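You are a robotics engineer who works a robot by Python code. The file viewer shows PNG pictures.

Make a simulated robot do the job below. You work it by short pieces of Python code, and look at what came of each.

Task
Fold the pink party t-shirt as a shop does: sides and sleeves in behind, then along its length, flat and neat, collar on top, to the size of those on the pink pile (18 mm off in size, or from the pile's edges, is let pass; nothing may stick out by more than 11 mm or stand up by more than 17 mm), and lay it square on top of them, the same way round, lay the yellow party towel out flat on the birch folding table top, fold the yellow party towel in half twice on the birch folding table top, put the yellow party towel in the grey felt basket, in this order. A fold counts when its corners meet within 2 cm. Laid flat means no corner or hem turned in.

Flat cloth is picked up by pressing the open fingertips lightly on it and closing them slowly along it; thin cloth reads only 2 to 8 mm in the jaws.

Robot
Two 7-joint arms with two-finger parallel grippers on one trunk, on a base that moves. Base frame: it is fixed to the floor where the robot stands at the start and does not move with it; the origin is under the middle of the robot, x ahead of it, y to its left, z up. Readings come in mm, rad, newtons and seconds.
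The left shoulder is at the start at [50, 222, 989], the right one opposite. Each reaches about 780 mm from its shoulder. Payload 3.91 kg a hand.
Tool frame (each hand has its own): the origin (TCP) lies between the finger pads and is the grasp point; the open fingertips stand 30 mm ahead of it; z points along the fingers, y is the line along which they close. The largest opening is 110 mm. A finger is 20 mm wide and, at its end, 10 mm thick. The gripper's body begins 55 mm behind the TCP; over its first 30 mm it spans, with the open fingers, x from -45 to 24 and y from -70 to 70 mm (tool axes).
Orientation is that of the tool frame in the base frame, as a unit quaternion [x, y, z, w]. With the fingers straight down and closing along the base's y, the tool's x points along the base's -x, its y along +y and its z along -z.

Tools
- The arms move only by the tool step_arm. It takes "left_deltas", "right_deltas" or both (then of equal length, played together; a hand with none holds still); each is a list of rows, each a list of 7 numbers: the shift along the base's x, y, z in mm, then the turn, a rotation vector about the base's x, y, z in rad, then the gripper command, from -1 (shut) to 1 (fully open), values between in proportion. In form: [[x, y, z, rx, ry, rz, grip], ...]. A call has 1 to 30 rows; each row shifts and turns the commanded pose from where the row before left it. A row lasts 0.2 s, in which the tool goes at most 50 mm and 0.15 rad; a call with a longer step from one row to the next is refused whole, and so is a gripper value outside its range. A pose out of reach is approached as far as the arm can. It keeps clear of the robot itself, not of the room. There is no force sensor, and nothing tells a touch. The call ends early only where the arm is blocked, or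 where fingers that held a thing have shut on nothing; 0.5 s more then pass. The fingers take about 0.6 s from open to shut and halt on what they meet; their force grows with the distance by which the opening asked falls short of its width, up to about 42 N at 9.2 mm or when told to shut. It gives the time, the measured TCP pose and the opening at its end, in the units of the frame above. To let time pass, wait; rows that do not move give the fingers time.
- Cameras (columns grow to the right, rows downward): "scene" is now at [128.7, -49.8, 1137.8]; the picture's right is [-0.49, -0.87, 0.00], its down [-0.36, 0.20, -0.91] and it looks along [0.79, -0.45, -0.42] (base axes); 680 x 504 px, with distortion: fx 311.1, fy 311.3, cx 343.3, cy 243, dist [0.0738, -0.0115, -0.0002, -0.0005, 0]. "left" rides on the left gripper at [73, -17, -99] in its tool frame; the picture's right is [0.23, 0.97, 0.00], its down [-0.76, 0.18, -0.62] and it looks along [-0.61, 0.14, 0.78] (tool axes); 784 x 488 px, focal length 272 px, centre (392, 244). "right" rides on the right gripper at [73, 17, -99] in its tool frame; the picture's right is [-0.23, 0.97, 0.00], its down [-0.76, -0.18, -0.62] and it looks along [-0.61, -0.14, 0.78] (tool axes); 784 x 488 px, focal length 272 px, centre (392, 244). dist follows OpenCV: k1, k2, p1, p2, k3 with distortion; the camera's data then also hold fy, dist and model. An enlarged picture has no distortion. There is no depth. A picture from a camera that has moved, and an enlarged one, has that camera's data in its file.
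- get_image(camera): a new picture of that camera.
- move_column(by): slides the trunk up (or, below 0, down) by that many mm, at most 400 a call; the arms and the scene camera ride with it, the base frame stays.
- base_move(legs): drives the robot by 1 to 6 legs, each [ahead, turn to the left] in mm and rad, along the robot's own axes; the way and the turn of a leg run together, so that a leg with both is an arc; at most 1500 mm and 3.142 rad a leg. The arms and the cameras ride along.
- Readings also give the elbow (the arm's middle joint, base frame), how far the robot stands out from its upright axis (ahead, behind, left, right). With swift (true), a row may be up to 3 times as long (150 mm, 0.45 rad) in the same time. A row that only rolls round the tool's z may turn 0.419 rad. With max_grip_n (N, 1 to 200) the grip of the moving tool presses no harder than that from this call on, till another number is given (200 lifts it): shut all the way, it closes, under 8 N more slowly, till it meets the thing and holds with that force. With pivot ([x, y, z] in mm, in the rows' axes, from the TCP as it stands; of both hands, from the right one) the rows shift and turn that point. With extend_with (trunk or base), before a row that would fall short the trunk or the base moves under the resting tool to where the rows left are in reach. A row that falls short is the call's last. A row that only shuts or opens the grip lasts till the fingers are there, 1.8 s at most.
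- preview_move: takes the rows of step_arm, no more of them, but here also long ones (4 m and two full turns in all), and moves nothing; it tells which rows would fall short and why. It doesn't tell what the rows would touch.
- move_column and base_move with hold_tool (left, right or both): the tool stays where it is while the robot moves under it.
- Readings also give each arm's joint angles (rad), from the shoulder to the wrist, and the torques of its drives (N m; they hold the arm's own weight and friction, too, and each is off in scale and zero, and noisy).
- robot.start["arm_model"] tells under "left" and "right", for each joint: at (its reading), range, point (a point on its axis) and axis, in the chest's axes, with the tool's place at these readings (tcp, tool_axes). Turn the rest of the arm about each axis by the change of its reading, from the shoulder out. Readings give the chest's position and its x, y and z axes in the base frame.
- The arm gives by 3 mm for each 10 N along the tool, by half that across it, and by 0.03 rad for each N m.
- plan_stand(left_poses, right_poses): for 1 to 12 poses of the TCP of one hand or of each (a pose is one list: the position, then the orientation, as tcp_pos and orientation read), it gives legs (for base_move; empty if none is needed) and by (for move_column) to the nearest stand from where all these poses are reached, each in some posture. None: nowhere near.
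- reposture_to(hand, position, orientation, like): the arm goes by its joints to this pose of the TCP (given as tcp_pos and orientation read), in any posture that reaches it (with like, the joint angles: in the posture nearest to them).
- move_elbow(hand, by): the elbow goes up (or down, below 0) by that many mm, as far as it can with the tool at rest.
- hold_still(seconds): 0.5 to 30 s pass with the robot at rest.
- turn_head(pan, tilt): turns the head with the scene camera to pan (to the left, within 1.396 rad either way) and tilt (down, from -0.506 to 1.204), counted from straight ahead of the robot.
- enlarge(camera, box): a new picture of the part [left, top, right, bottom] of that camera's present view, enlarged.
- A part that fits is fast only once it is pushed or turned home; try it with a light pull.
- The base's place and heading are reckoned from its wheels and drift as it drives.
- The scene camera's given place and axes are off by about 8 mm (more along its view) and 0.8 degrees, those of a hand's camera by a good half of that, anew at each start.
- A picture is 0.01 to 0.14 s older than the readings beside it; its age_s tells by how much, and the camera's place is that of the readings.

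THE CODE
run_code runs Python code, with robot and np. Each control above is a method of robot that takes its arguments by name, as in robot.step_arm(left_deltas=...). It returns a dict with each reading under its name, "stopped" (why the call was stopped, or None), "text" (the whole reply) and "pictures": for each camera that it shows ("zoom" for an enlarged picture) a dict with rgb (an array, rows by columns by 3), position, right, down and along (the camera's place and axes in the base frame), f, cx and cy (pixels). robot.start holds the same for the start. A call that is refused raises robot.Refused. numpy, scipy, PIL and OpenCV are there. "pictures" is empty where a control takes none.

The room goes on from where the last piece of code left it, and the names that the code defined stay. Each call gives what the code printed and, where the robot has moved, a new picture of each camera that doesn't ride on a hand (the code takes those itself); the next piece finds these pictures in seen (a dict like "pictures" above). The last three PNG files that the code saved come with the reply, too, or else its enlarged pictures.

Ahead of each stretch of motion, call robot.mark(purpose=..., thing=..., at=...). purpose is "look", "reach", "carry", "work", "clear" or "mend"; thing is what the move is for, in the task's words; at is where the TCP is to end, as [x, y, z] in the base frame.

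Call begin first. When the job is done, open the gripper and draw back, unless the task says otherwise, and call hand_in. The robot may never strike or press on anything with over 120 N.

Request:
begin()

```text
The code runs in /workdir/runs/start0.
t: 0.0
left_tcp_pos: [465.3, 12.2, 1075.3]
left_orientation: [0.0, 1.0, 0.0, -0.001]
left_gripper_width: 110.0
left_joint angles: [2.436, -0.031, -2.183, 0.927, -0.548, 1.716, -2.395]
left_joint torques: [12.09, 4.1, 2.68, -4.8, 0.15, -0.02, 0.0]
left_elbow: [251.0, 197.0, 1207.0]
right_tcp_pos: [333.2, -397.8, 1128.2]
right_orientation: [0.0, 1.0, 0.0, 0.0]
right_gripper_width: 110.0
right_joint angles: [-0.077, 2.26, 0.552, 1.428, -0.874, 2.011, -2.896]
right_joint torques: [5.59, 7.82, 3.73, -2.85, 0.18, -0.09, 0.12]
right_elbow: [82.0, -445.0, 1184.0]
trunk travel left (down, up): [-231.0, 252.0]
robot x, y, heading: [1.5, 2.2, -0.001]
stands out: [510.0, 290.0, 290.0, 520.0]
chest position: [0.0, -0.0, 988.5]
chest axes: [[1.0, 0.0, 0.0], [0.0, 1.0, 0.0], [0.0, 0.0, 1.0]]
head pan, tilt: [-0.513, 0.431]
at 0 s; pictures: scene
```

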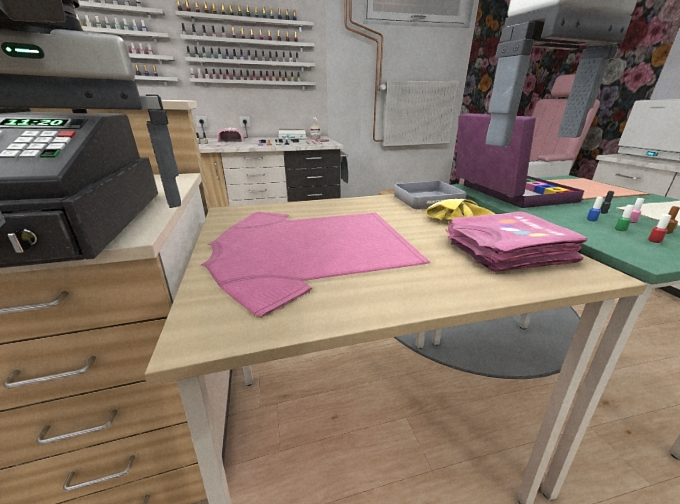

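```python
print(robot.start.keys())
for k,v in robot.start.items():
    if k not in('pictures','text'): print(k, v)
from PIL import Image
def save(p,name): Image.fromarray(p['rgb']).save(name)
P=robot.start['pictures']
for k,p in P.items(): print(k,{a:b for a,b in p.items() if a!='rgb'})
l=robot.get_image(camera='left')['pictures']['left']; r=robot.get_image(camera='right')['pictures']['right']
save(l,'l.png'); save(r,'r.png')
z=robot.enlarge(camera='scene',box=[170,170,470,370])['pictures']['zoom']; save(z,'z.png')
print({a:b for a,b in z.items() if a!='rgb'}, z['rgb'].shape)
print({a:b for a,b in l.items() if a!='rgb'})
```

```text
dict_keys(['stopped', 'text', 't', 'left_tcp_pos', 'left_orientation', 'left_gripper_width', 'left_joint angles', 'left_joint torques', 'left_elbow', 'right_tcp_pos', 'right_orientation', 'right_gripper_width', 'right_joint angles', 'right_joint torques', 'right_elbow', 'trunk travel left (down, up)', 'robot x, y, heading', 'stands out', 'chest position', 'chest axes', 'head pan, tilt', 'pictures', 'arm_model'])
stopped None
t 0.0
left_tcp_pos [465.3, 12.2, 1075.3]
left_orientation [0.0, 1.0, 0.0, -0.001]
left_gripper_width 110.0
left_joint angles [2.436, -0.031, -2.183, 0.927, -0.548, 1.716, -2.395]
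left_joint torques [12.09, 4.1, 2.68, -4.8, 0.15, -0.02, 0.0]
left_elbow [251.0, 197.0, 1207.0]
right_tcp_pos [333.2, -397.8, 1128.2]
right_orientation [0.0, 1.0, 0.0, 0.0]
right_gripper_width 110.0
right_joint angles [-0.077, 2.26, 0.552, 1.428, -0.874, 2.011, -2.896]
right_joint torques [5.59, 7.82, 3.73, -2.85, 0.18, -0.09, 0.12]
right_elbow [82.0, -445.0, 1184.0]
trunk travel left (down, up) [-231.0, 252.0]
robot x, y, heading [1.5, 2.2, -0.001]
stands out [510.0, 290.0, 290.0, 520.0]
chest position [0.0, -0.0, 988.5]
chest axes [[1.0, 0.0, 0.0], [0.0, 1.0, 0.0], [0.0, 0.0, 1.0]]
head pan, tilt [-0.513, 0.431]
arm_model {'left': {'at': [2.43665, -0.03089, -2.18376, 0.92764, -0.54803, 1.71496, -2.39424], 'range': [[-1.15192, 2.96706], [-0.40143, 2.56563], [-2.56563, 2.56563], [0.03491, 2.51327], [-2.86234, 2.86234], [-2.00713, 2.00713], [-3.00197, 3.00197]], 'point': [[50.0, 157.8, 0.0], [50.0, 222.2, 0.0], [107.8, 219.5, 68.0], [251.2, 196.7, 218.7], [323.4, 144.0, 248.8], [465.6, 12.2, 276.8], [465.5, 12.2, 221.8]], 'axis': [[0.0, -1.0, 0.0], [-0.7617, 0.0, 0.648], [-0.6477, 0.0309, -0.7613], [0.6345, 0.575, -0.5165], [-0.7259, 0.6727, -0.1429], [0.6798, 0.7334, -0.001], [0.0012, 0.0002, 1.0]], 'slides': [False, False, False, False, False, False, False], 'tcp': [465.3, 12.2, 86.8], 'tool_axes': [[-1.0, 0.0002, 0.0012], [0.0002, 1.0, -0.0002], [-0.0012, -0.0002, -1.0]]}, 'right': {'at': [-0.0761, 2.26055, 0.5517, 1.4282, -0.87476, 2.01044, -2.89602], 'range': [[-1.15192, 2.96706], [-0.40143, 2.56563], [-2.56563, 2.56563], [0.03491, 2.51327], [-2.86234, 2.86234], [-2.00713, 2.00713], [-3.00197, 3.00197]], 'point': [[50.0, -157.8, 0.0], [50.0, -222.2, 0.0], [54.3, -291.1, 56.6], [82.0, -445.2, 195.6], [161.4, -441.1, 246.4], [333.3, -397.9, 329.6], [333.2, -397.9, 274.6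]], 'axis': [[0.0, -1.0, 0.0], [-0.9971, 0.0, 0.0761], [0.0484, -0.7715, 0.6344], [-0.4727, 0.5419, 0.6949], [0.8778, 0.2204, 0.4252], [-0.2438, 0.9698, 0.0006], [-0.0005, 0.0005, -1.0]], 'slides': [False, False, False, False, False, False, False], 'tcp': [333.2, -397.8, 139.6], 'tool_axes': [[-1.0, -0.0008, 0.0005], [-0.0008, 1.0, 0.0005], [-0.0005, 0.0005, -1.0]]}}
scene {'position': array([ 128.7,  -49.8, 1137.8]), 'right': array([-0.4902, -0.8716,  0.    ]), 'down': array([-0.3641,  0.2047, -0.9086]), 'along': array([ 0.792 , -0.4453, -0.4177]), 'f': 311.1, 'cx': 343.3, 'cy': 243.0, 'fy': 311.3, 'dist': array([ 0.0738, -0.0115, -0.0002, -0.0005,  0.    ]), 'model': 'radial', 'age_s': 0.027}
right {'position': array([ 259.6, -380.7, 1226.6]), 'right': array([2.275e-01, 9.738e-01, 1.000e-04]), 'down': array([ 0.7621, -0.178 ,  0.6225]), 'along': array([ 0.6062, -0.1415, -0.7827]), 'f': 271.9, 'cx': 392.0, 'cy': 244.0, 'age_s': 0.041}
left {'position': array([ 393.4,   -5.1, 1173.9]), 'right': array([-2.258e-01,  9.742e-01, -1.000e-04]), 'down': array([0.7629, 0.177 , 0.6218]), 'along': array([ 0.6059,  0.1404, -0.7831]), 'f': 271.9, 'cx': 392.0, 'cy': 244.0, 'age_s': 0.047}
{'position': array([ 128.7,  -49.8, 1137.8]), 'right': array([-0.4902, -0.8716,  0.    ]), 'down': array([-0.3641,  0.2047, -0.9086]), 'along': array([ 0.792 , -0.4453, -0.4177]), 'f': 717.8, 'cx': 391.0, 'cy': 192.3, 'age_s': 0.027} (507, 680, 3)
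{'position': array([ 393.4,   -5.1, 1173.9]), 'right': array([-2.258e-01,  9.742e-01, -1.000e-04]), 'down': array([0.7629, 0.177 , 0.6218]), 'along': array([ 0.6059,  0.1404, -0.7831]), 'f': 271.9, 'cx': 392.0, 'cy': 244.0, 'age_s': 0.047}
at 0 s; pictures: l.png, r.png, z.png
```

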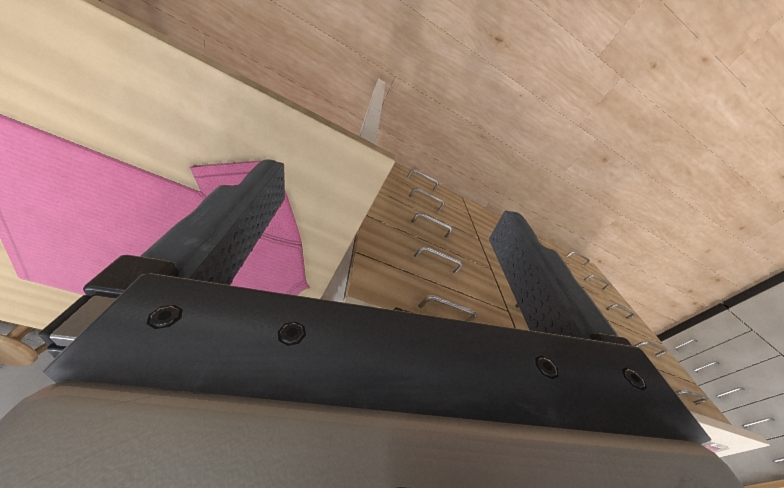

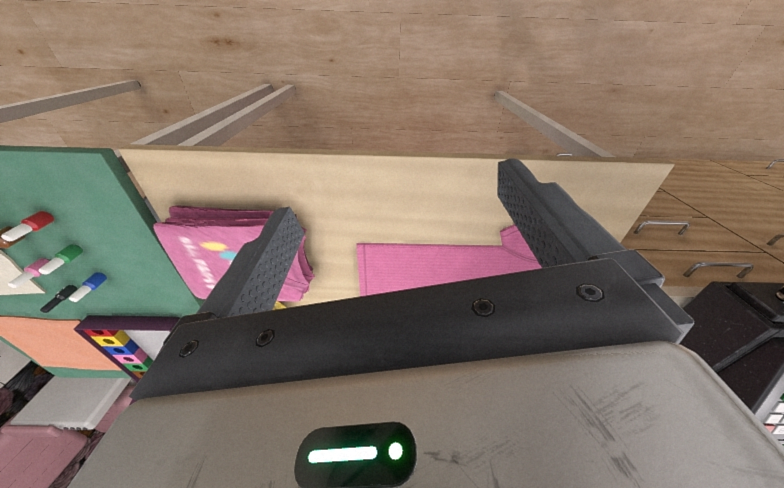

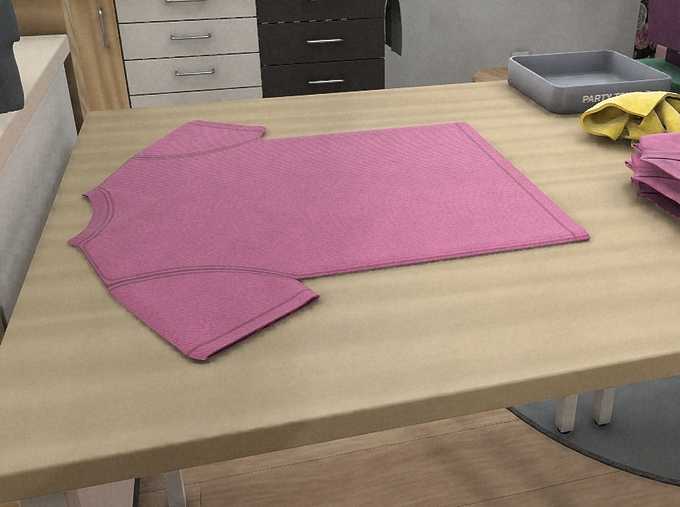

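```python
import cv2
from scipy.spatial.transform import Rotation as Rot
np.set_printoptions(precision=1,suppress=True)
def ray(p,u,v):
    if 'dist' in p and p.get('dist') is not None:
        K=np.array([[p['f'],0,p['cx']],[0,p.get('fy',p['f']),p['cy']],[0,0,1]])
        x,y=cv2.undistortPoints(np.array([[[u,v]]],float),K,np.array(p['dist'],float))[0,0]
    else:
        x=(u-p['cx'])/p['f'];y=(v-p['cy'])/p['f']
    d=np.array(p['along'])+x*np.array(p['right'])+y*np.array(p['down'])
    return np.array(p['position'],float),d/np.linalg.norm(d)
def onz(p,u,v,z):
    o,d=ray(p,u,v); return o+d*(z-o[2])/d[2]
def proj(p,X):
    X=np.atleast_2d(X)-np.array(p['position'])
    c=np.stack([X@np.array(p['right']),X@np.array(p['down']),X@np.array(p['along'])],1)
    x=c[:,0]/c[:,2];y=c[:,1]/c[:,2]
    if 'dist' in p and p.get('dist') is not None:
        k1,k2,p1,p2,k3=p['dist'];r2=x*x+y*y;f=1+k1*r2+k2*r2**2+k3*r2**3
        x,y=x*f+2*p1*x*y+p2*(r2+2*x*x),y*f+p1*(r2+2*y*y)+2*p2*x*y
    uv=np.stack([x*p['f']+p['cx'],y*p.get('fy',p['f'])+p['cy']],1)
    uv[c[:,2]<=0]=-1e4
    return uv
def tri(obs):
    A=np.zeros((3,3));b=np.zeros(3);R=[]
    for p,u,v in obs:
        o,d=ray(p,u,v);M=np.eye(3)-np.outer(d,d);A+=M;b+=M@o;R.append((M,o))
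    X=np.linalg.solve(A,b);return X,[round(float(np.linalg.norm(M@(X-o))),1) for M,o in R]
S0=P['scene'];L0=l;R0=r;Z0=z
print('corner near-left',tri([(S0,146,374),(L0,394,160),(R0,673,165)]))
print('corner near-right',tri([(S0,647,285),(R0,118,150)]))
print('hem near',tri([(S0,431,262),(R0,358,243)]))
print('sleeve',tri([(S0,311,289),(L0,191,166),(R0,501,228)]))
z1=robot.enlarge(camera='scene',box=[430,190,600,290])['pictures']['zoom']; save(z1,'z1.png')
z2=robot.enlarge(camera='scene',box=[380,160,520,240])['pictures']['zoom']; save(z2,'z2.png')
z3=robot.enlarge(camera='right',box=[130,170,340,330])['pictures']['zoom']; save(z3,'z3.png')
```

```text
corner near-left (array([535.7,  27.3, 798. ]), [3.4, 3.4, 0.4])
corner near-right (array([ 311.7, -835.4,  797. ]), [3.7, 3.7])
hem near (array([ 566.4, -519.9,  809.4]), [1.1, 1.1])
sleeve (array([ 602.4, -245.9,  804.4]), [1.9, 3.4, 5.1])
at 0 s; pictures: z1.png, z2.png, z3.png
```

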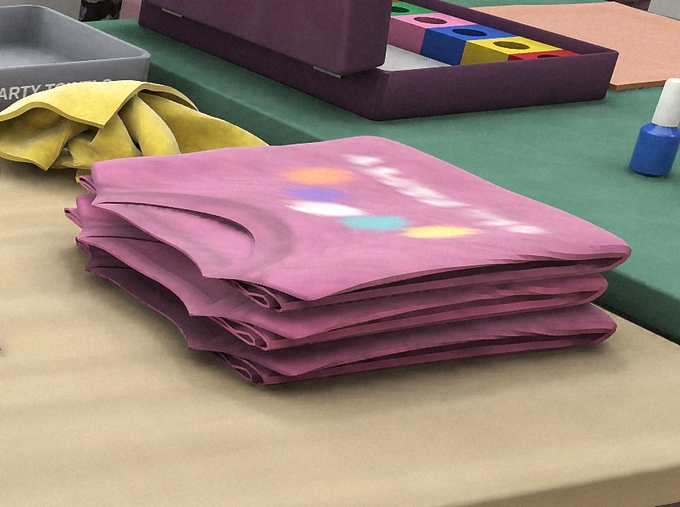

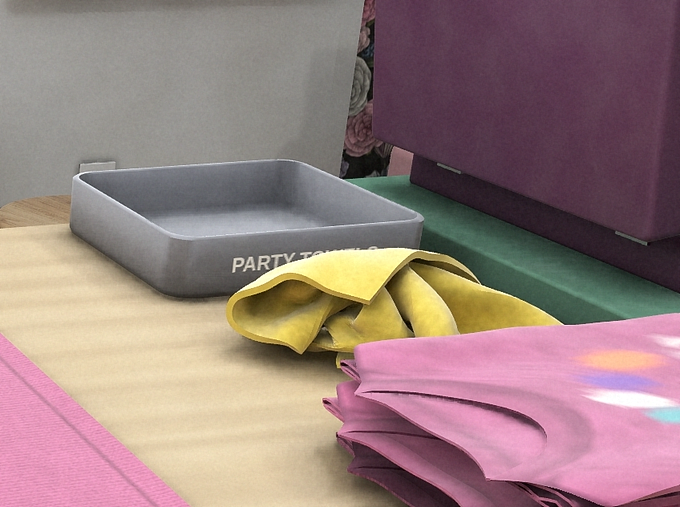

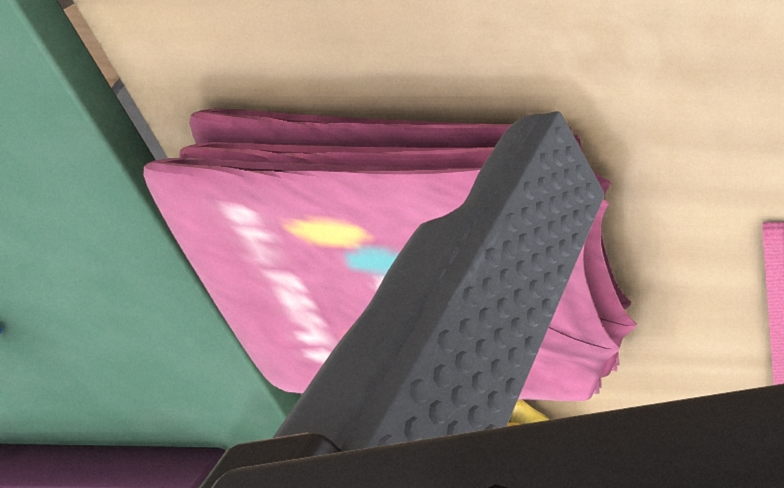

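```python
def rect(p,O,ex,ey,z,xr,yr,s=1.0,grid=50):
    # picture: up = ex (far), left = ey
    xs=np.arange(xr[1],xr[0],-1/s);ys=np.arange(yr[1],yr[0],-1/s)
    Y,X=np.meshgrid(ys,xs)
    W=np.array([O[0],O[1],0])+X[...,None]*np.array([ex[0],ex[1],0])+Y[...,None]*np.array([ey[0],ey[1],0]);W[...,2]=z
    uv=proj(p,W.reshape(-1,3)).reshape(X.shape+(2,)).astype(np.float32)
    im=cv2.remap(p['rgb'],uv[...,0],uv[...,1],cv2.INTER_CUBIC).copy()
    if grid:
        ov=im.copy()
        for x in range(int(np.ceil(xr[0]/grid))*grid,int(xr[1]),grid):
            r_=int(round((xr[1]-x)*s));cv2.line(ov,(0,r_),(im.shape[1],r_),(0,255,255),1)
        for y in range(int(np.ceil(yr[0]/grid))*grid,int(yr[1]),grid):
            c=int(round((yr[1]-y)*s));cv2.line(ov,(c,0),(c,im.shape[0]),(0,255,255),1)
        im=cv2.addWeighted(ov,.3,im,.7,0)
        for x in range(int(np.ceil(xr[0]/grid))*grid,int(xr[1]),grid):
            r_=int(round((xr[1]-x)*s));cv2.putText(im,str(x),(2,r_-2),0,.4,(0,0,255),1)
        for y in range(int(np.ceil(yr[0]/grid))*grid,int(yr[1]),grid):
            c=int(round((yr[1]-y)*s));cv2.putText(im,str(y),(c+2,12),0,.4,(0,0,255),1)
    return im
th=np.radians(-14.55);ex=np.array([np.cos(th),np.sin(th)]);ey=np.array([-np.sin(th),np.cos(th)])
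O=np.array([535.7,27.3])
zz=robot.enlarge(camera='scene',box=[130,100,660,400])['pictures']['zoom']
Image.fromarray(rect(zz,O,ex,ey,800,(-100,900),(-1050,100))).save('m.png')
Image.fromarray(rect(R0,O,ex,ey,800,(-100,900),(-1050,100))).save('m2.png')
Image.fromarray(rect(L0,O,ex,ey,800,(-100,900),(-1050,100))).save('m3.png')
```

```text
at 0 s; pictures: m.png, m2.png, m3.png
```

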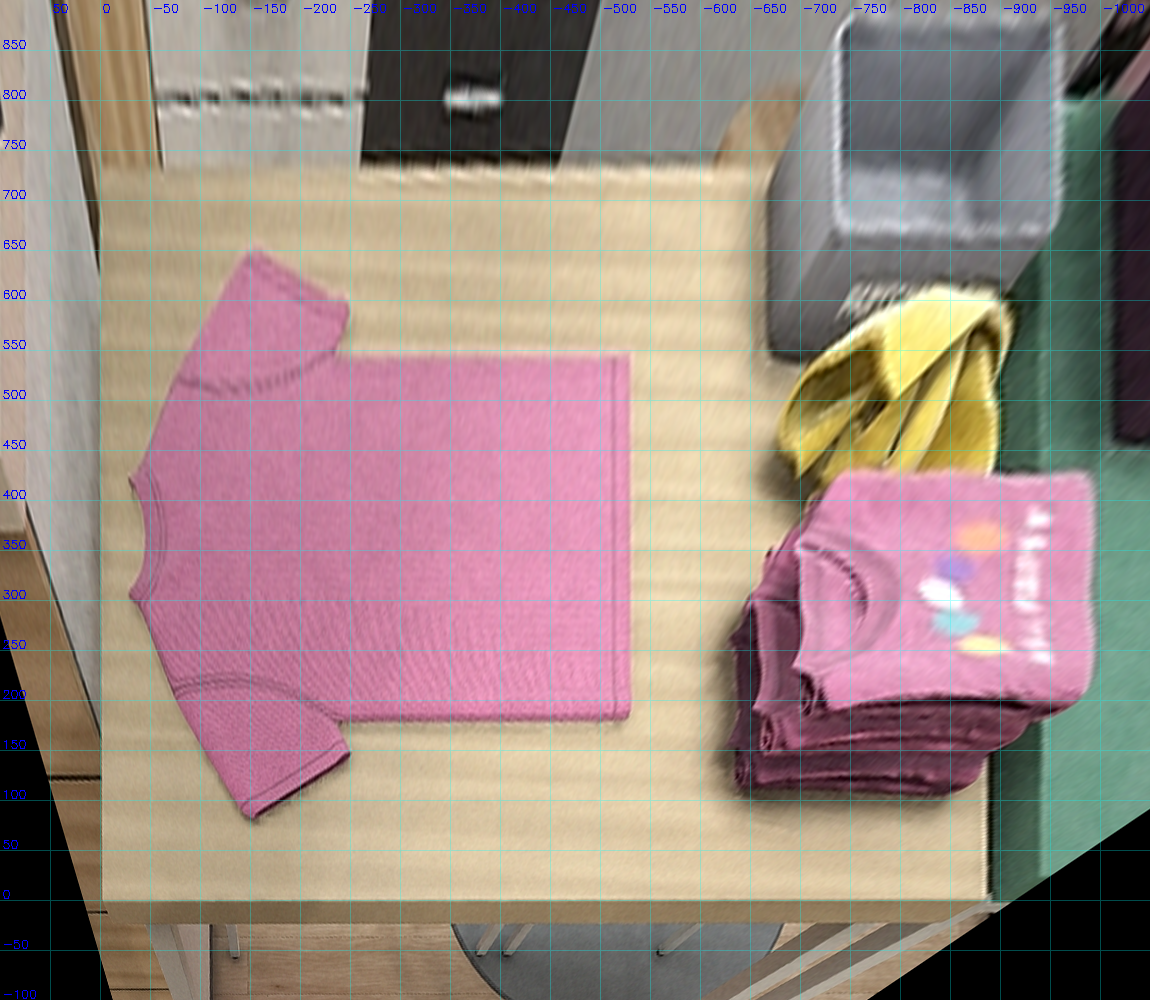

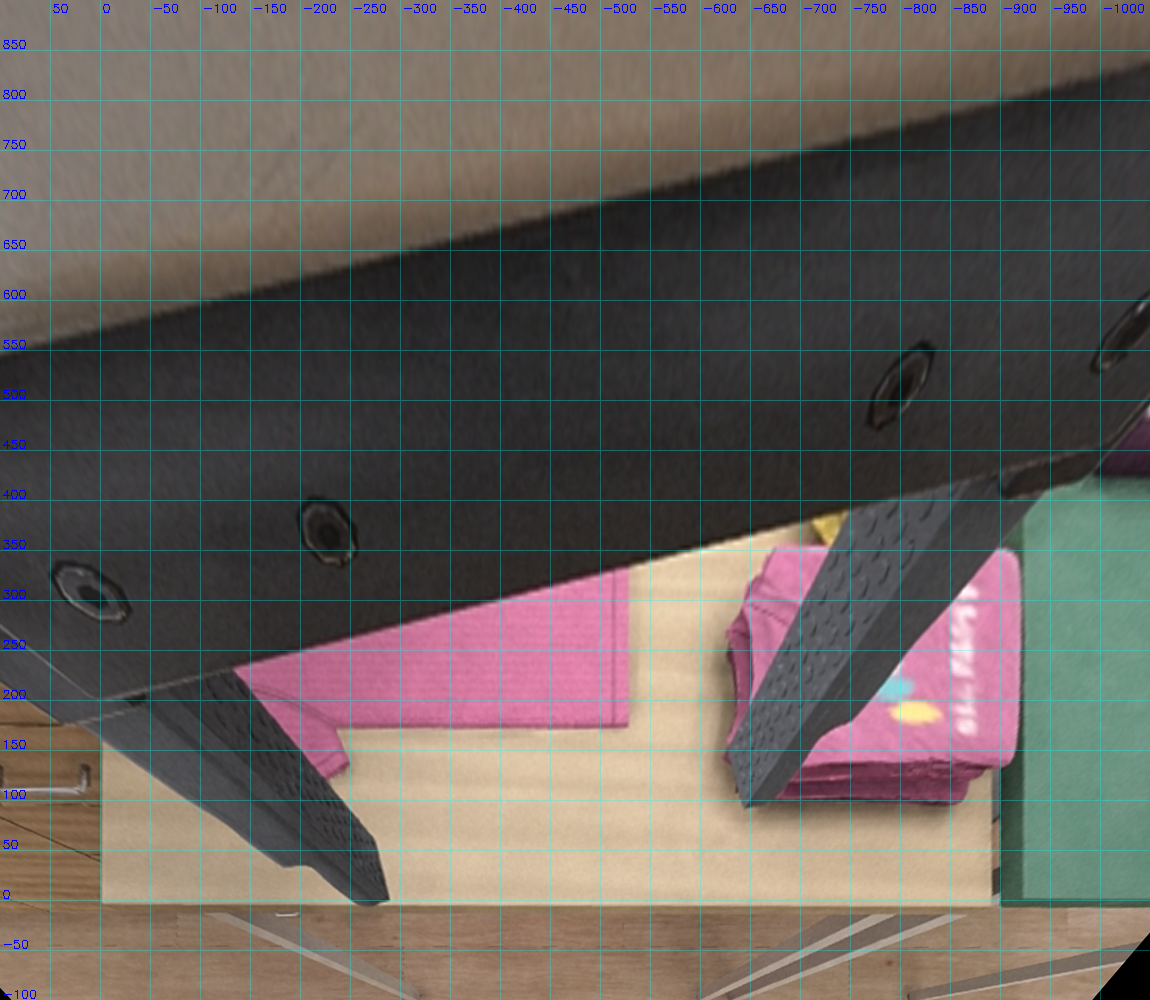

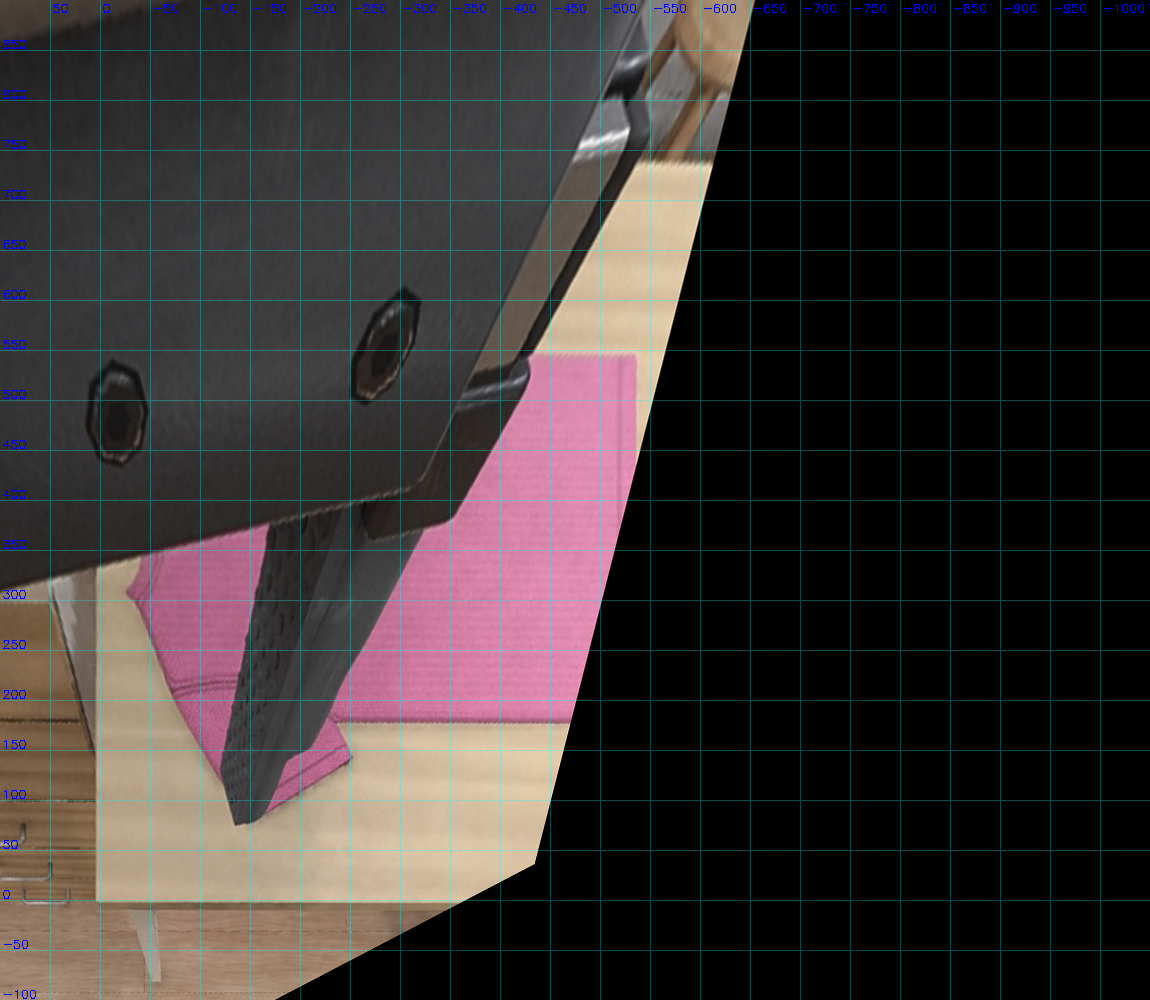

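```python
robot.mark(purpose='look',thing='birch folding table top',at=[333,-398,1128])
res=robot.turn_head(pan=-0.5,tilt=1.1)
print(res['text'])
```

```text
t: 1.4
left_tcp_pos: [465.3, 12.2, 1075.3]
left_orientation: [0.0, 1.0, 0.0, -0.001]
left_gripper_width: 110.0
left_joint angles: [2.436, -0.031, -2.183, 0.927, -0.548, 1.716, -2.395]
left_joint torques: [11.94, 3.91, 2.83, -4.74, 0.14, -0.01, -0.01]
left_elbow: [251.0, 197.0, 1207.0]
right_tcp_pos: [333.2, -397.8, 1128.2]
right_orientation: [0.0, 1.0, 0.0, 0.0]
right_gripper_width: 110.0
right_joint angles: [-0.077, 2.26, 0.552, 1.428, -0.874, 2.011, -2.896]
right_joint torques: [5.83, 7.81, 3.77, -2.71, 0.16, -0.08, 0.11]
right_elbow: [82.0, -445.0, 1184.0]
trunk travel left (down, up): [-231.0, 252.0]
robot x, y, heading: [1.5, 2.2, -0.001]
stands out: [510.0, 290.0, 290.0, 520.0]
chest position: [0.0, -0.0, 988.5]
chest axes: [[1.0, 0.0, 0.0], [0.0, 1.0, 0.0], [0.0, 0.0, 1.0]]
head pan, tilt: [-0.499, 1.098]
at 1 s; pictures: scene
```

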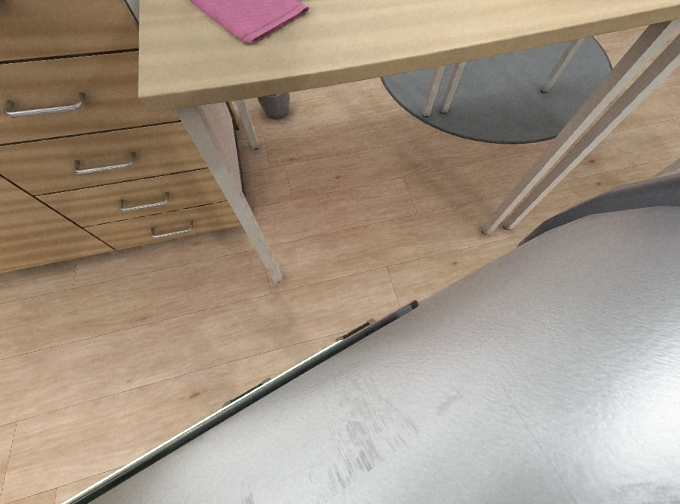

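```python
S1=seen['scene']
def toT(X): X=np.array(X,float); d=X[:2]-O; return np.array([d@ex,d@ey,X[2]])
def toB(T): return np.array([*(O+T[0]*ex+T[1]*ey),T[2]])
print('legs',toT(onz(S1,280,283,0)),toT(onz(S1,486,233,0)),toT(onz(S1,506,229,0)),'rug',toT(onz(S1,500,142,0)),toT(onz(S1,430,125,0)))
print('corner',toT(tri([(S1,138,97),(S0,146,374),(L0,394,160),(R0,673,165)])[0]))
print('cam',S1['position'])
print('robot',toT([0,0,0]))
AM=robot.start['arm_model']
def fk(h,q,full=False):
    m=AM[h];R=np.eye(3);t=np.zeros(3);pts=[];axs=[]
    for i in range(7):
        a=np.array(m['axis'][i]);a=a/np.linalg.norm(a);p=np.array(m['point'][i])
        pts.append(R@p+t);axs.append(R@a)
        Ri=Rot.from_rotvec(a*(q[i]-m['at'][i])).as_matrix()
        t=t+R@(p-Ri@p);R=R@Ri
    tcp=R@np.array(m['tcp'])+t;Rt=R@np.array(m['tool_axes']).T
    return (tcp,Rt,np.array(pts),np.array(axs)) if full else (tcp,Rt)
for h in('left','right'):
    print(h,np.round(fk(h,np.zeros(7),True)[2]),np.round(fk(h,np.zeros(7),True)[3],2),fk(h,np.zeros(7))[0]); 
    print(np.round(fk(h,np.zeros(7))[1],2))
```

```text
legs [ 25.4 -38.4   0. ] [  34.7 -852.7    0. ] [  32.4 -934.3    0. ] rug [  453.8 -1117.4     0. ] [ 636.8 -853.4    0. ]
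corner [  0.4   0.4 796.8]
cam [  99.7  -32.5 1079. ]
robot [-511.7 -161.     0. ]
left [[  50.  158.    0.]
 [  50.  222.    0.]
 [  50.  222.  -89.]
 [  70.  222. -298.]
 [  50.  222. -390.]
 [  50.  222. -586.]
 [  50.  222. -641.]] [[ 0. -1.  0.]
 [ 1.  0.  0.]
 [ 0.  0.  1.]
 [ 0. -1.  0.]
 [ 0.  0.  1.]
 [ 0. -1.  0.]
 [ 0.  0.  1.]] [  50.   222.3 -775.7]
[[-1.  0. -0.]
 [ 0.  1. -0.]
 [ 0. -0. -1.]]
right [[  50. -158.    0.]
 [  50. -222.    0.]
 [  50. -222.  -89.]
 [  70. -222. -298.]
 [  50. -222. -390.]
 [  50. -222. -586.]
 [  50. -222. -641.]] [[ 0. -1.  0.]
 [-1.  0.  0.]
 [-0.  0. -1.]
 [-0. -1. -0.]
 [-0.  0. -1.]
 [-0. -1. -0.]
 [-0.  0. -1.]] [  50.1 -222.1 -775.7]
[[-1.  0. -0.]
 [ 0.  1.  0.]
 [ 0.  0. -1.]]
at 1 s; pictures: none, as the robot has not moved
```

```python
np.set_printoptions(precision=2,suppress=True)
ST=dict(res)
def upd(r):
    global ST
    ST=dict(r);return r
R_DOWN=np.array([[-1,0,0],[0,1,0],[0,0,-1.]])
def Rz(a): return Rot.from_rotvec([0,0,a]).as_matrix()
CMD={h:[np.array(ST[h+'_tcp_pos'],float),Rot.from_quat(ST[h+'_orientation']).as_matrix(),1.0] for h in('left','right')}
def sync():
    for h in('left','right'):
        CMD[h][0]=np.array(ST[h+'_tcp_pos'],float);CMD[h][1]=Rot.from_quat(ST[h+'_orientation']).as_matrix()
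def rows_from(h,poses):
    p,R,g=CMD[h];out=[]
    for (p2,R2,g2) in poses:
        out.append([*map(float,np.array(p2)-p),*map(float,Rot.from_matrix(R2@R.T).as_rotvec()),float(np.clip(g2,-1,1))]);p,R=np.array(p2,float),R2
    return out
def interp(a,b,n,ease=False):
    rv=Rot.from_matrix(b[1]@a[1].T).as_rotvec();o=[]
    for i in range(1,n+1):
        s=i/n
        if ease: s=0.5*s+0.5*(3*s*s-2*s**3)
        o.append((np.array(a[0])+(np.array(b[0])-a[0])*s,Rot.from_rotvec(rv*s).as_matrix()@a[1],a[2]+(b[2]-a[2])*s))
    return o
def brief(r):
    print('t',r['t'],'stopped',r['stopped'])
    for h in('left','right'):
        print(' ',h,r[h+'_tcp_pos'],'w',r[h+'_gripper_width'],'q',r[h+'_joint angles'],'elb',r[h+'_elbow'])
    print('  chest',r['chest position'],'base',r['robot x, y, heading'])
def play(L=None,R=None,preview=False,**kw):
    a={}
    if L is not None:a['left_deltas']=rows_from('left',L)
    if R is not None:a['right_deltas']=rows_from('right',R)
    if preview:
        r=robot.preview_move(**a);print(r['text']);return r
    r=upd(robot.step_arm(**a,**kw))
    for h,Ps in(('left',L),('right',R)):
        if Ps is not None:
            CMD[h]=[np.array(Ps[-1][0],float),Ps[-1][1],Ps[-1][2]]
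            e=np.array(r[h+'_tcp_pos'])-CMD[h][0]
            er=Rot.from_matrix(Rot.from_quat(r[h+'_orientation']).as_matrix()@CMD[h][1].T).as_rotvec()
            print(' err',h,e,np.round(er,3))
    brief(r);return r
Lp=interp(CMD['left'],(np.array([430,60,1075.]),Rz(np.pi/2)@R_DOWN,1),13)
Rp=interp(CMD['right'],(np.array([400,-200,1075.]),Rz(-np.pi/2)@R_DOWN,1),13)
play(Lp,Rp,preview=True)
```

```text
every row is in reach
at 1 s; pictures: scene
```

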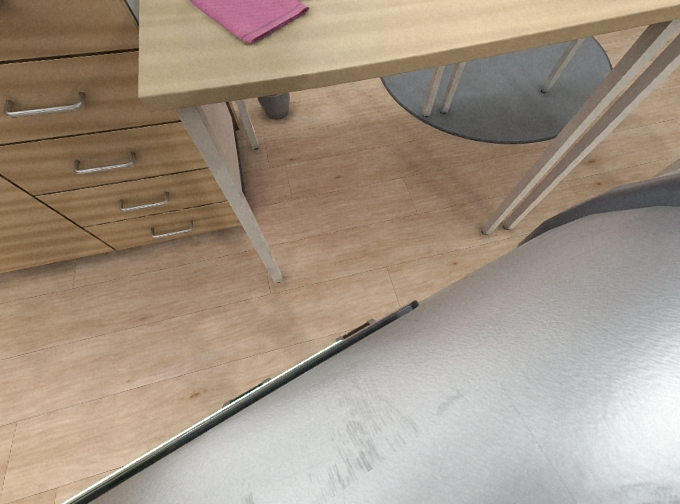

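```python
robot.mark(purpose='reach',thing='pink party t-shirt',at=[430,60,1075])
play(Lp,Rp)
def shot(c,name=None):
    p=robot.get_image(camera=c)['pictures'][c]
    if name: save(p,name)
    return p
L1=shot('left','l.png');R1=shot('right','r.png')
```

```text
err left [0.  0.4 0.2] [ 0. -0. -0.]
 err right [-0.6 -0.3 -0.4] [-0.  0. -0.]
t 4.5 stopped None
  left [430.0, 60.4, 1075.2] w 110.0 q [2.567, 0.169, -2.196, 1.26, -0.555, 1.63, -0.782] elb [221.0, 256.0, 1231.0]
  right [399.4, -200.3, 1074.6] w 110.0 q [-0.463, 2.553, 0.906, 1.553, -0.726, 1.702, -0.86] elb [176.0, -374.0, 1213.0]
  chest [0.0, -0.0, 989.0] base [1.5, 2.2, -0.001]
at 4 s; pictures: scene, l.png, r.png
```

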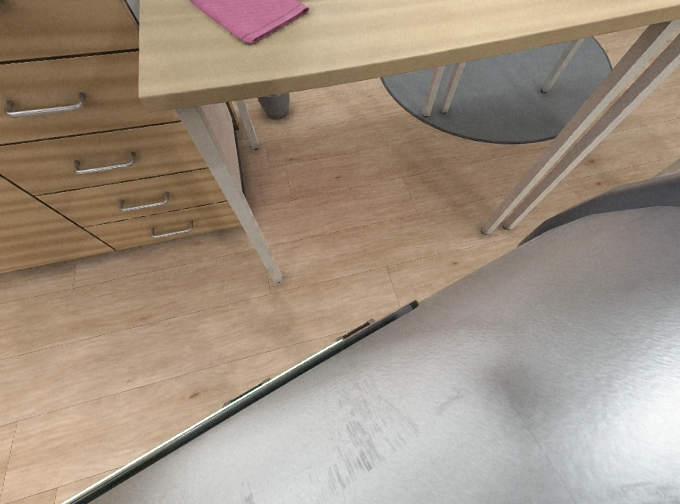

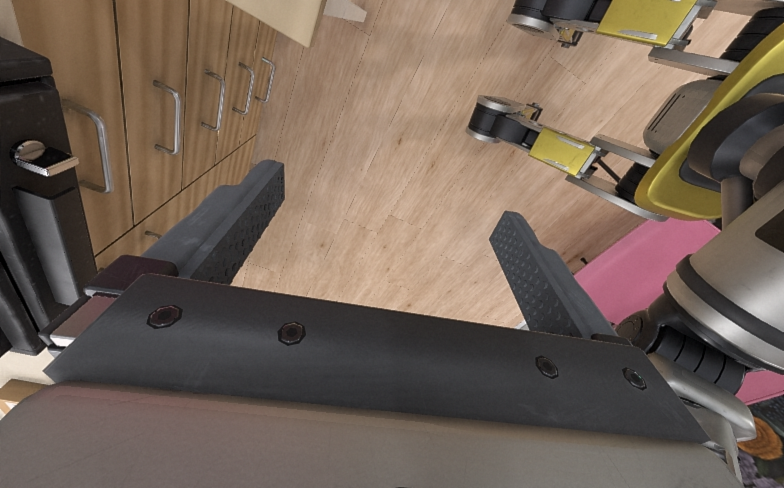

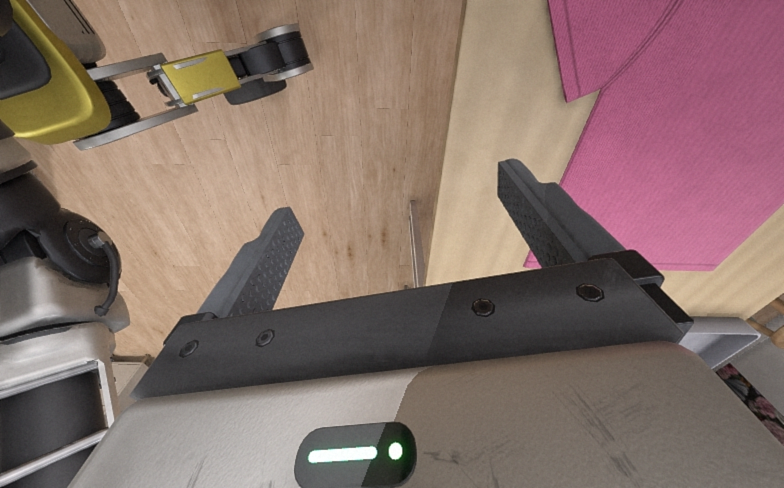

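```python
za=robot.enlarge(camera='left',box=[450,0,784,300])['pictures']['zoom']; save(za,'z1.png')
zb=robot.enlarge(camera='right',box=[0,0,334,300])['pictures']['zoom']; save(zb,'z2.png')
print(L1['position'],R1['position'])
def mir(p):
    q=dict(p);M=np.array([1,-1,1])
    for k in('position','right','down','along'):q[k]=np.array(p[k])*M
    return q
print('knee',tri([(L1,472,110),(mir(R1),310,50)]))
print('yellow thigh corner',tri([(L1,530,152),(mir(R1),240,85)]),tri([(L1,546,127),(mir(R1),225,51)]))
print('pelvis',tri([(L1,637,198),(mir(R1),110,120)]))
for z in (400,600,700,800): print(z,onz(L1,637,198,z),onz(L1,700,100,z),onz(L1,760,42,z),onz(R1,110,120,z),onz(R1,40,10,z))
for uv in [(416,304),(250,395),(60,504)]:
    o,d=ray(S1,*uv);print(d,np.degrees(np.arctan2(-d[2],d[0])))
```

```text
[ 448.   -13.3 1173.6] [ 416.4 -126.7 1172.9]
knee (array([191.3 , 121.63, 317.58]), [8.6, 8.6])
yellow thigh corner (array([ 74.85, 145.53, 515.28]), [5.7, 5.7]) (array([ 80.21,  84.96, 525.33]), [9.8, 9.8])
pelvis (array([-69.37, 135.65, 699.19]), [6.1, 6.1])
400 [-410.09  229.35  400.  ] [-348.86  -46.05  400.  ] [-373.35 -173.68  400.  ] [-362.4  -143.54  400.  ] [-317.61   74.79  400.  ]
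600 [-188.25  166.62  600.  ] [-142.85  -37.59  600.  ] [-161.01 -132.22  600.  ] [-160.88 -139.18  600.  ] [-127.67   22.65  600.  ]
700 [-77.33 135.25 700.  ] [-39.84 -33.35 700.  ] [ -54.84 -111.49  700.  ] [ -60.11 -137.01  700.  ] [-32.7   -3.42 700.  ]
800 [ 33.59 103.89 800.  ] [ 63.17 -29.12 800.  ] [ 51.34 -90.76 800.  ] [  40.65 -134.83  800.  ] [ 62.27 -29.49 800.  ]
[ 0.13 -0.32 -0.94] 82.09717302538604
[ 0.15  0.21 -0.97] 81.44813255070709
[ 0.13  0.56 -0.82] 81.05186997909392
at 4 s; pictures: z1.png, z2.png
```

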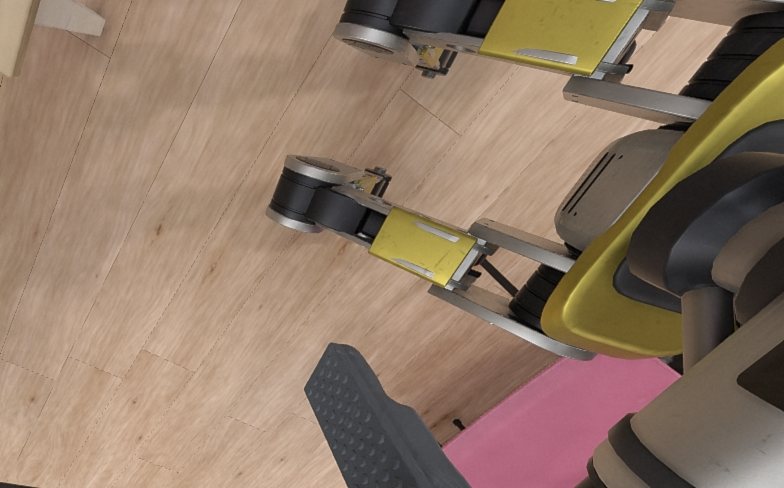

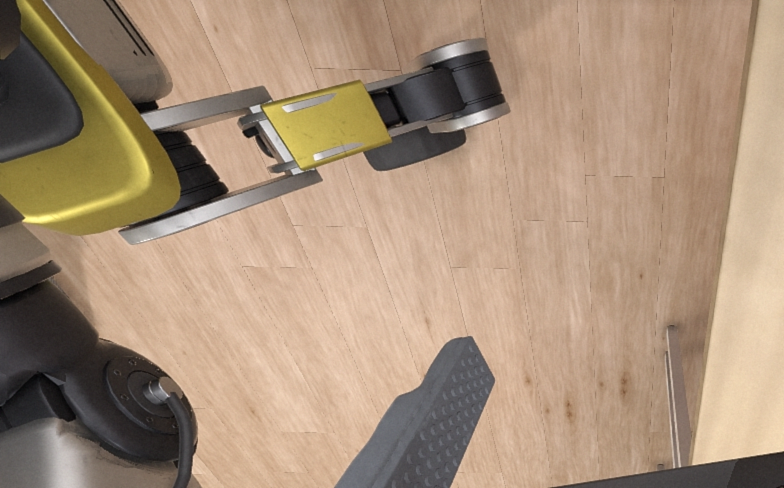

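```python
from scipy.optimize import fsolve
def arc(p,d,a):
    x,y,h=p
    if abs(a)<1e-9: return (x+d*np.cos(h),y+d*np.sin(h),h)
    r=d/a;return (x+r*(np.sin(h+a)-np.sin(h)),y-r*(np.cos(h+a)-np.cos(h)),h+a)
robot.mark(purpose='reach',thing='pink party t-shirt',at=[430,60,1075])
r=upd(robot.move_column(by=220,hold_tool='both'));brief(r)
p0=tuple(r['robot x, y, heading']);tg=toB([-200,-370,0])
def f(z):
    d,a=z;p=arc(arc(p0,d,a),d,th-p0[2]-a);return [p[0]-tg[0],p[1]-tg[1]]
d,a=fsolve(f,[200,-1.2]);print(d,a,th-p0[2]-a)
L2=shot('left','l.png')
```

```text
t 8.4 stopped None
  left [429.9, 60.4, 1074.8] w 110.0 q [2.334, 0.173, -2.374, 1.7, -0.764, 1.023, -0.606] elb [274.0, 260.0, 1403.0]
  right [399.4, -200.1, 1074.2] w 110.0 q [-0.735, 2.466, 0.705, 1.981, -1.052, 1.134, -0.667] elb [223.0, -398.0, 1377.0]
  chest [0.0, -0.0, 1209.0] base [1.5, 2.2, -0.001]
205.92559154834123 -1.5725737628550578 1.3196283566898828
at 8 s; pictures: scene, l.png
```

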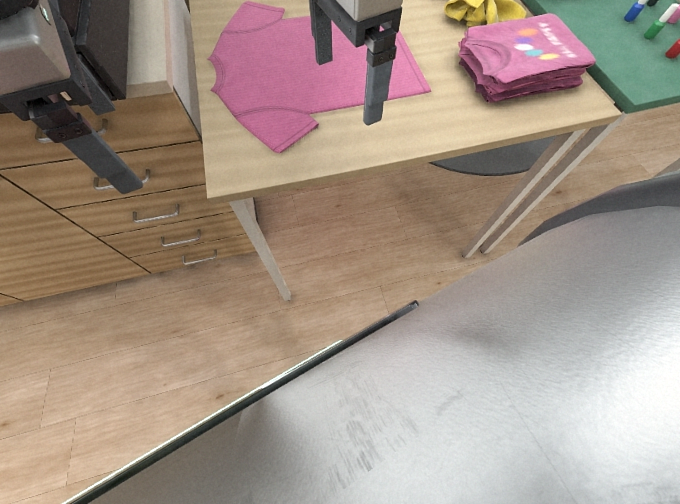

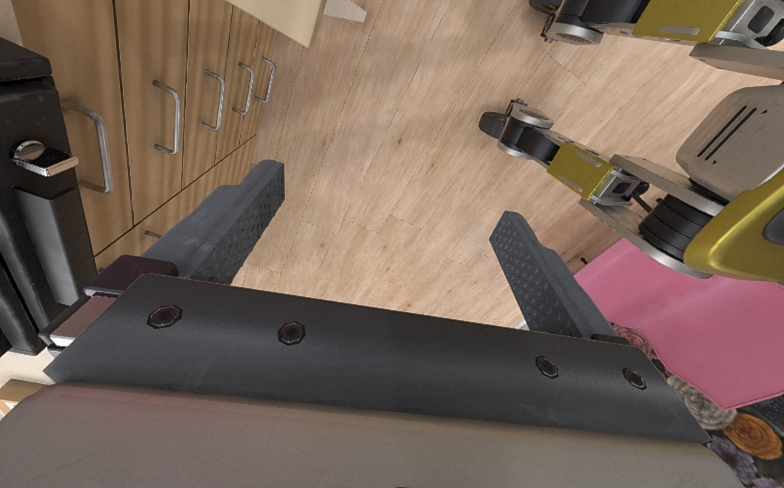

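```python
S2=seen['scene']
L2v=dict(L2);L2v['position']=np.array(L2['position'])-[0,0,220]
print('pelvis corner',tri([(L1,637,198),(L2v,685,252)]),'box',tri([(L1,645,135),(L2v,678,160)]),tri([(L1,683,86),(L2v,738,88)]))
def f(z):
    d,a=z;p=arc(arc(arc(p0,80,a),d,0),60,th-p0[2]-a);return [p[0]-tg[0],p[1]-tg[1]]
d,a=fsolve(f,[250,-1.0]);print(d,a,th-p0[2]-a)
```

```text
pelvis corner (array([-339.96,  226.48,  454.81]), [16.7, 16.7]) box (array([-709.13,  115.67,  -60.69]), [15.1, 15.1]) (array([-807.94, -110.99, -166.64]), [13.6, 13.6])
249.69289302337387 -1.006931602334228 0.753986196169053
at 8 s; pictures: none, as the robot has not moved
```

```python
R2=shot('right','r.png')
za=robot.enlarge(camera='left',box=[450,0,784,300])['pictures']['zoom']; save(za,'z1.png')
zb=robot.enlarge(camera='right',box=[0,0,334,300])['pictures']['zoom']; save(zb,'z2.png')
for z in (600,700,800,900): print(z,onz(L2,685,252,z),onz(L2,678,160,z),onz(L2,738,88,z),onz(L2,640,235,z))
```

```text
600 [-446.22  278.39  600.  ] [-202.74   67.66  600.  ] [-192.48  -69.98  600.  ] [-280.35  257.01  600.  ]
700 [-290.19  227.49  700.  ] [-89.19  53.53 700.  ] [-80.73 -60.09 700.  ] [-153.26  209.84  700.  ]
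800 [-134.16  176.6   800.  ] [ 24.35  39.41 800.  ] [ 31.03 -50.2  800.  ] [-26.17 162.68 800.  ]
900 [ 21.87 125.7  900.  ] [137.9   25.28 900.  ] [142.79 -40.31 900.  ] [100.92 115.51 900.  ]
at 8 s; pictures: r.png, z1.png, z2.png
```

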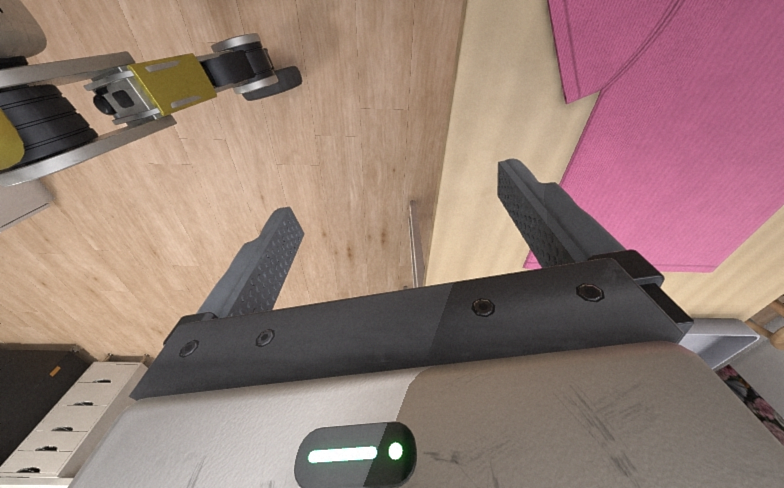

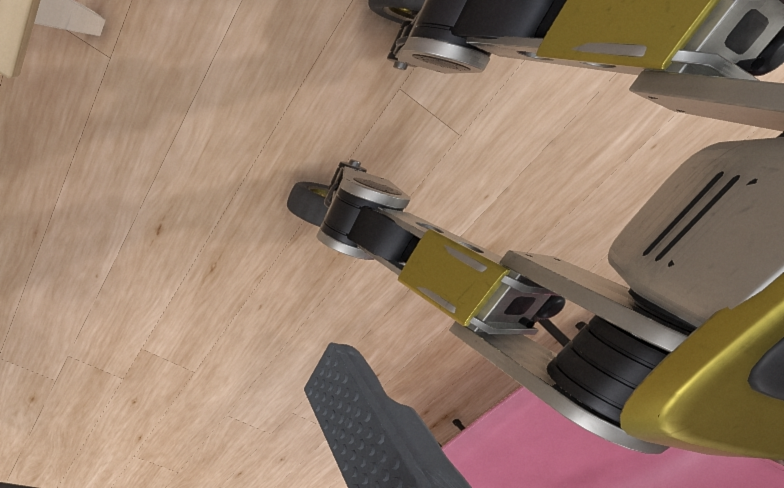

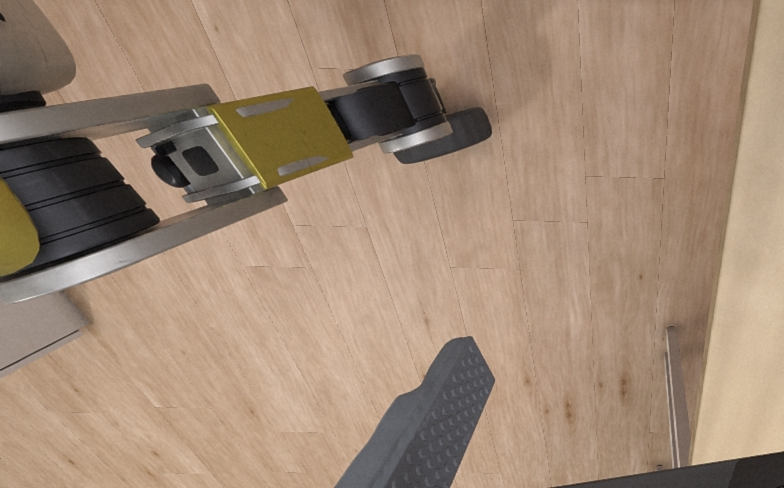

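```python
print('pelvis corner',tri([(za,622,415),(mir(zb),38,245)]))
print('hip cyl front outer',tri([(za,549,372),(mir(zb),157,218)]))
print('hip cyl front inner',tri([(za,592,318),(mir(zb),95,143)]))
print('thigh plate tip outer',tri([(za,451,328),(mir(zb),287,200)]))
print('thigh plate tip inner',tri([(za,510,250),(mir(zb),207,84)]))
print('box corner',tri([(za,610,262),(mir(zb),74,72)]))
print('knee',tri([(za,328,222),(mir(zb),440,105)]))
```

```text
pelvis corner (array([  3.47, 136.85, 885.64]), [4.5, 4.5])
hip cyl front outer (array([ 18.07, 143.22, 818.09]), [7.0, 7.0])
hip cyl front inner (array([  4.33,  89.55, 801.24]), [5.8, 5.8])
thigh plate tip outer (array([ 42.41, 164.23, 708.68]), [5.7, 5.7])
thigh plate tip inner (array([ 45.26,  67.45, 712.34]), [5.5, 5.5])
box corner (array([  0.76,  46.01, 771.16]), [6.3, 6.3])
knee (array([154.63, 126.67, 514.31]), [6.5, 6.5])
at 8 s; pictures: none, as the robot has not moved
```

```python
robot.mark(purpose='reach',thing='pink party t-shirt',at=[float(x) for x in toB([230,-310,1075])])
r=upd(robot.base_move(legs=[[80,float(a)],[float(d),0],[60,float(th-p0[2]-a)]]));brief(r)
r=upd(robot.turn_head(pan=-0.1,tilt=0.95));sync()
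print(toT([*r['robot x, y, heading'][:2],0]),np.degrees(r['robot x, y, heading'][2]-th))
S3=shot('scene')
Image.fromarray(rect(S3,O,ex,ey,800,(-100,800),(-1000,100))).save('m.png')
L3=shot('left','l.png');R3=shot('right','r.png')
```

```text
t 15.1 stopped None
  left [676.4, -329.7, 1075.0] w 110.0 q [2.332, 0.175, -2.372, 1.7, -0.766, 1.025, -0.606] elb [574.0, -98.0, 1402.0]
  right [583.2, -574.6, 1074.6] w 110.0 q [-0.735, 2.468, 0.705, 1.979, -1.051, 1.136, -0.667] elb [363.0, -723.0, 1377.0]
  chest [244.6, -283.0, 1208.9] base [245.4, -280.7, -0.248]
[-203.61 -371.05    0.  ] 0.3979424602686678
at 16 s; pictures: scene, m.png, l.png, r.png
```

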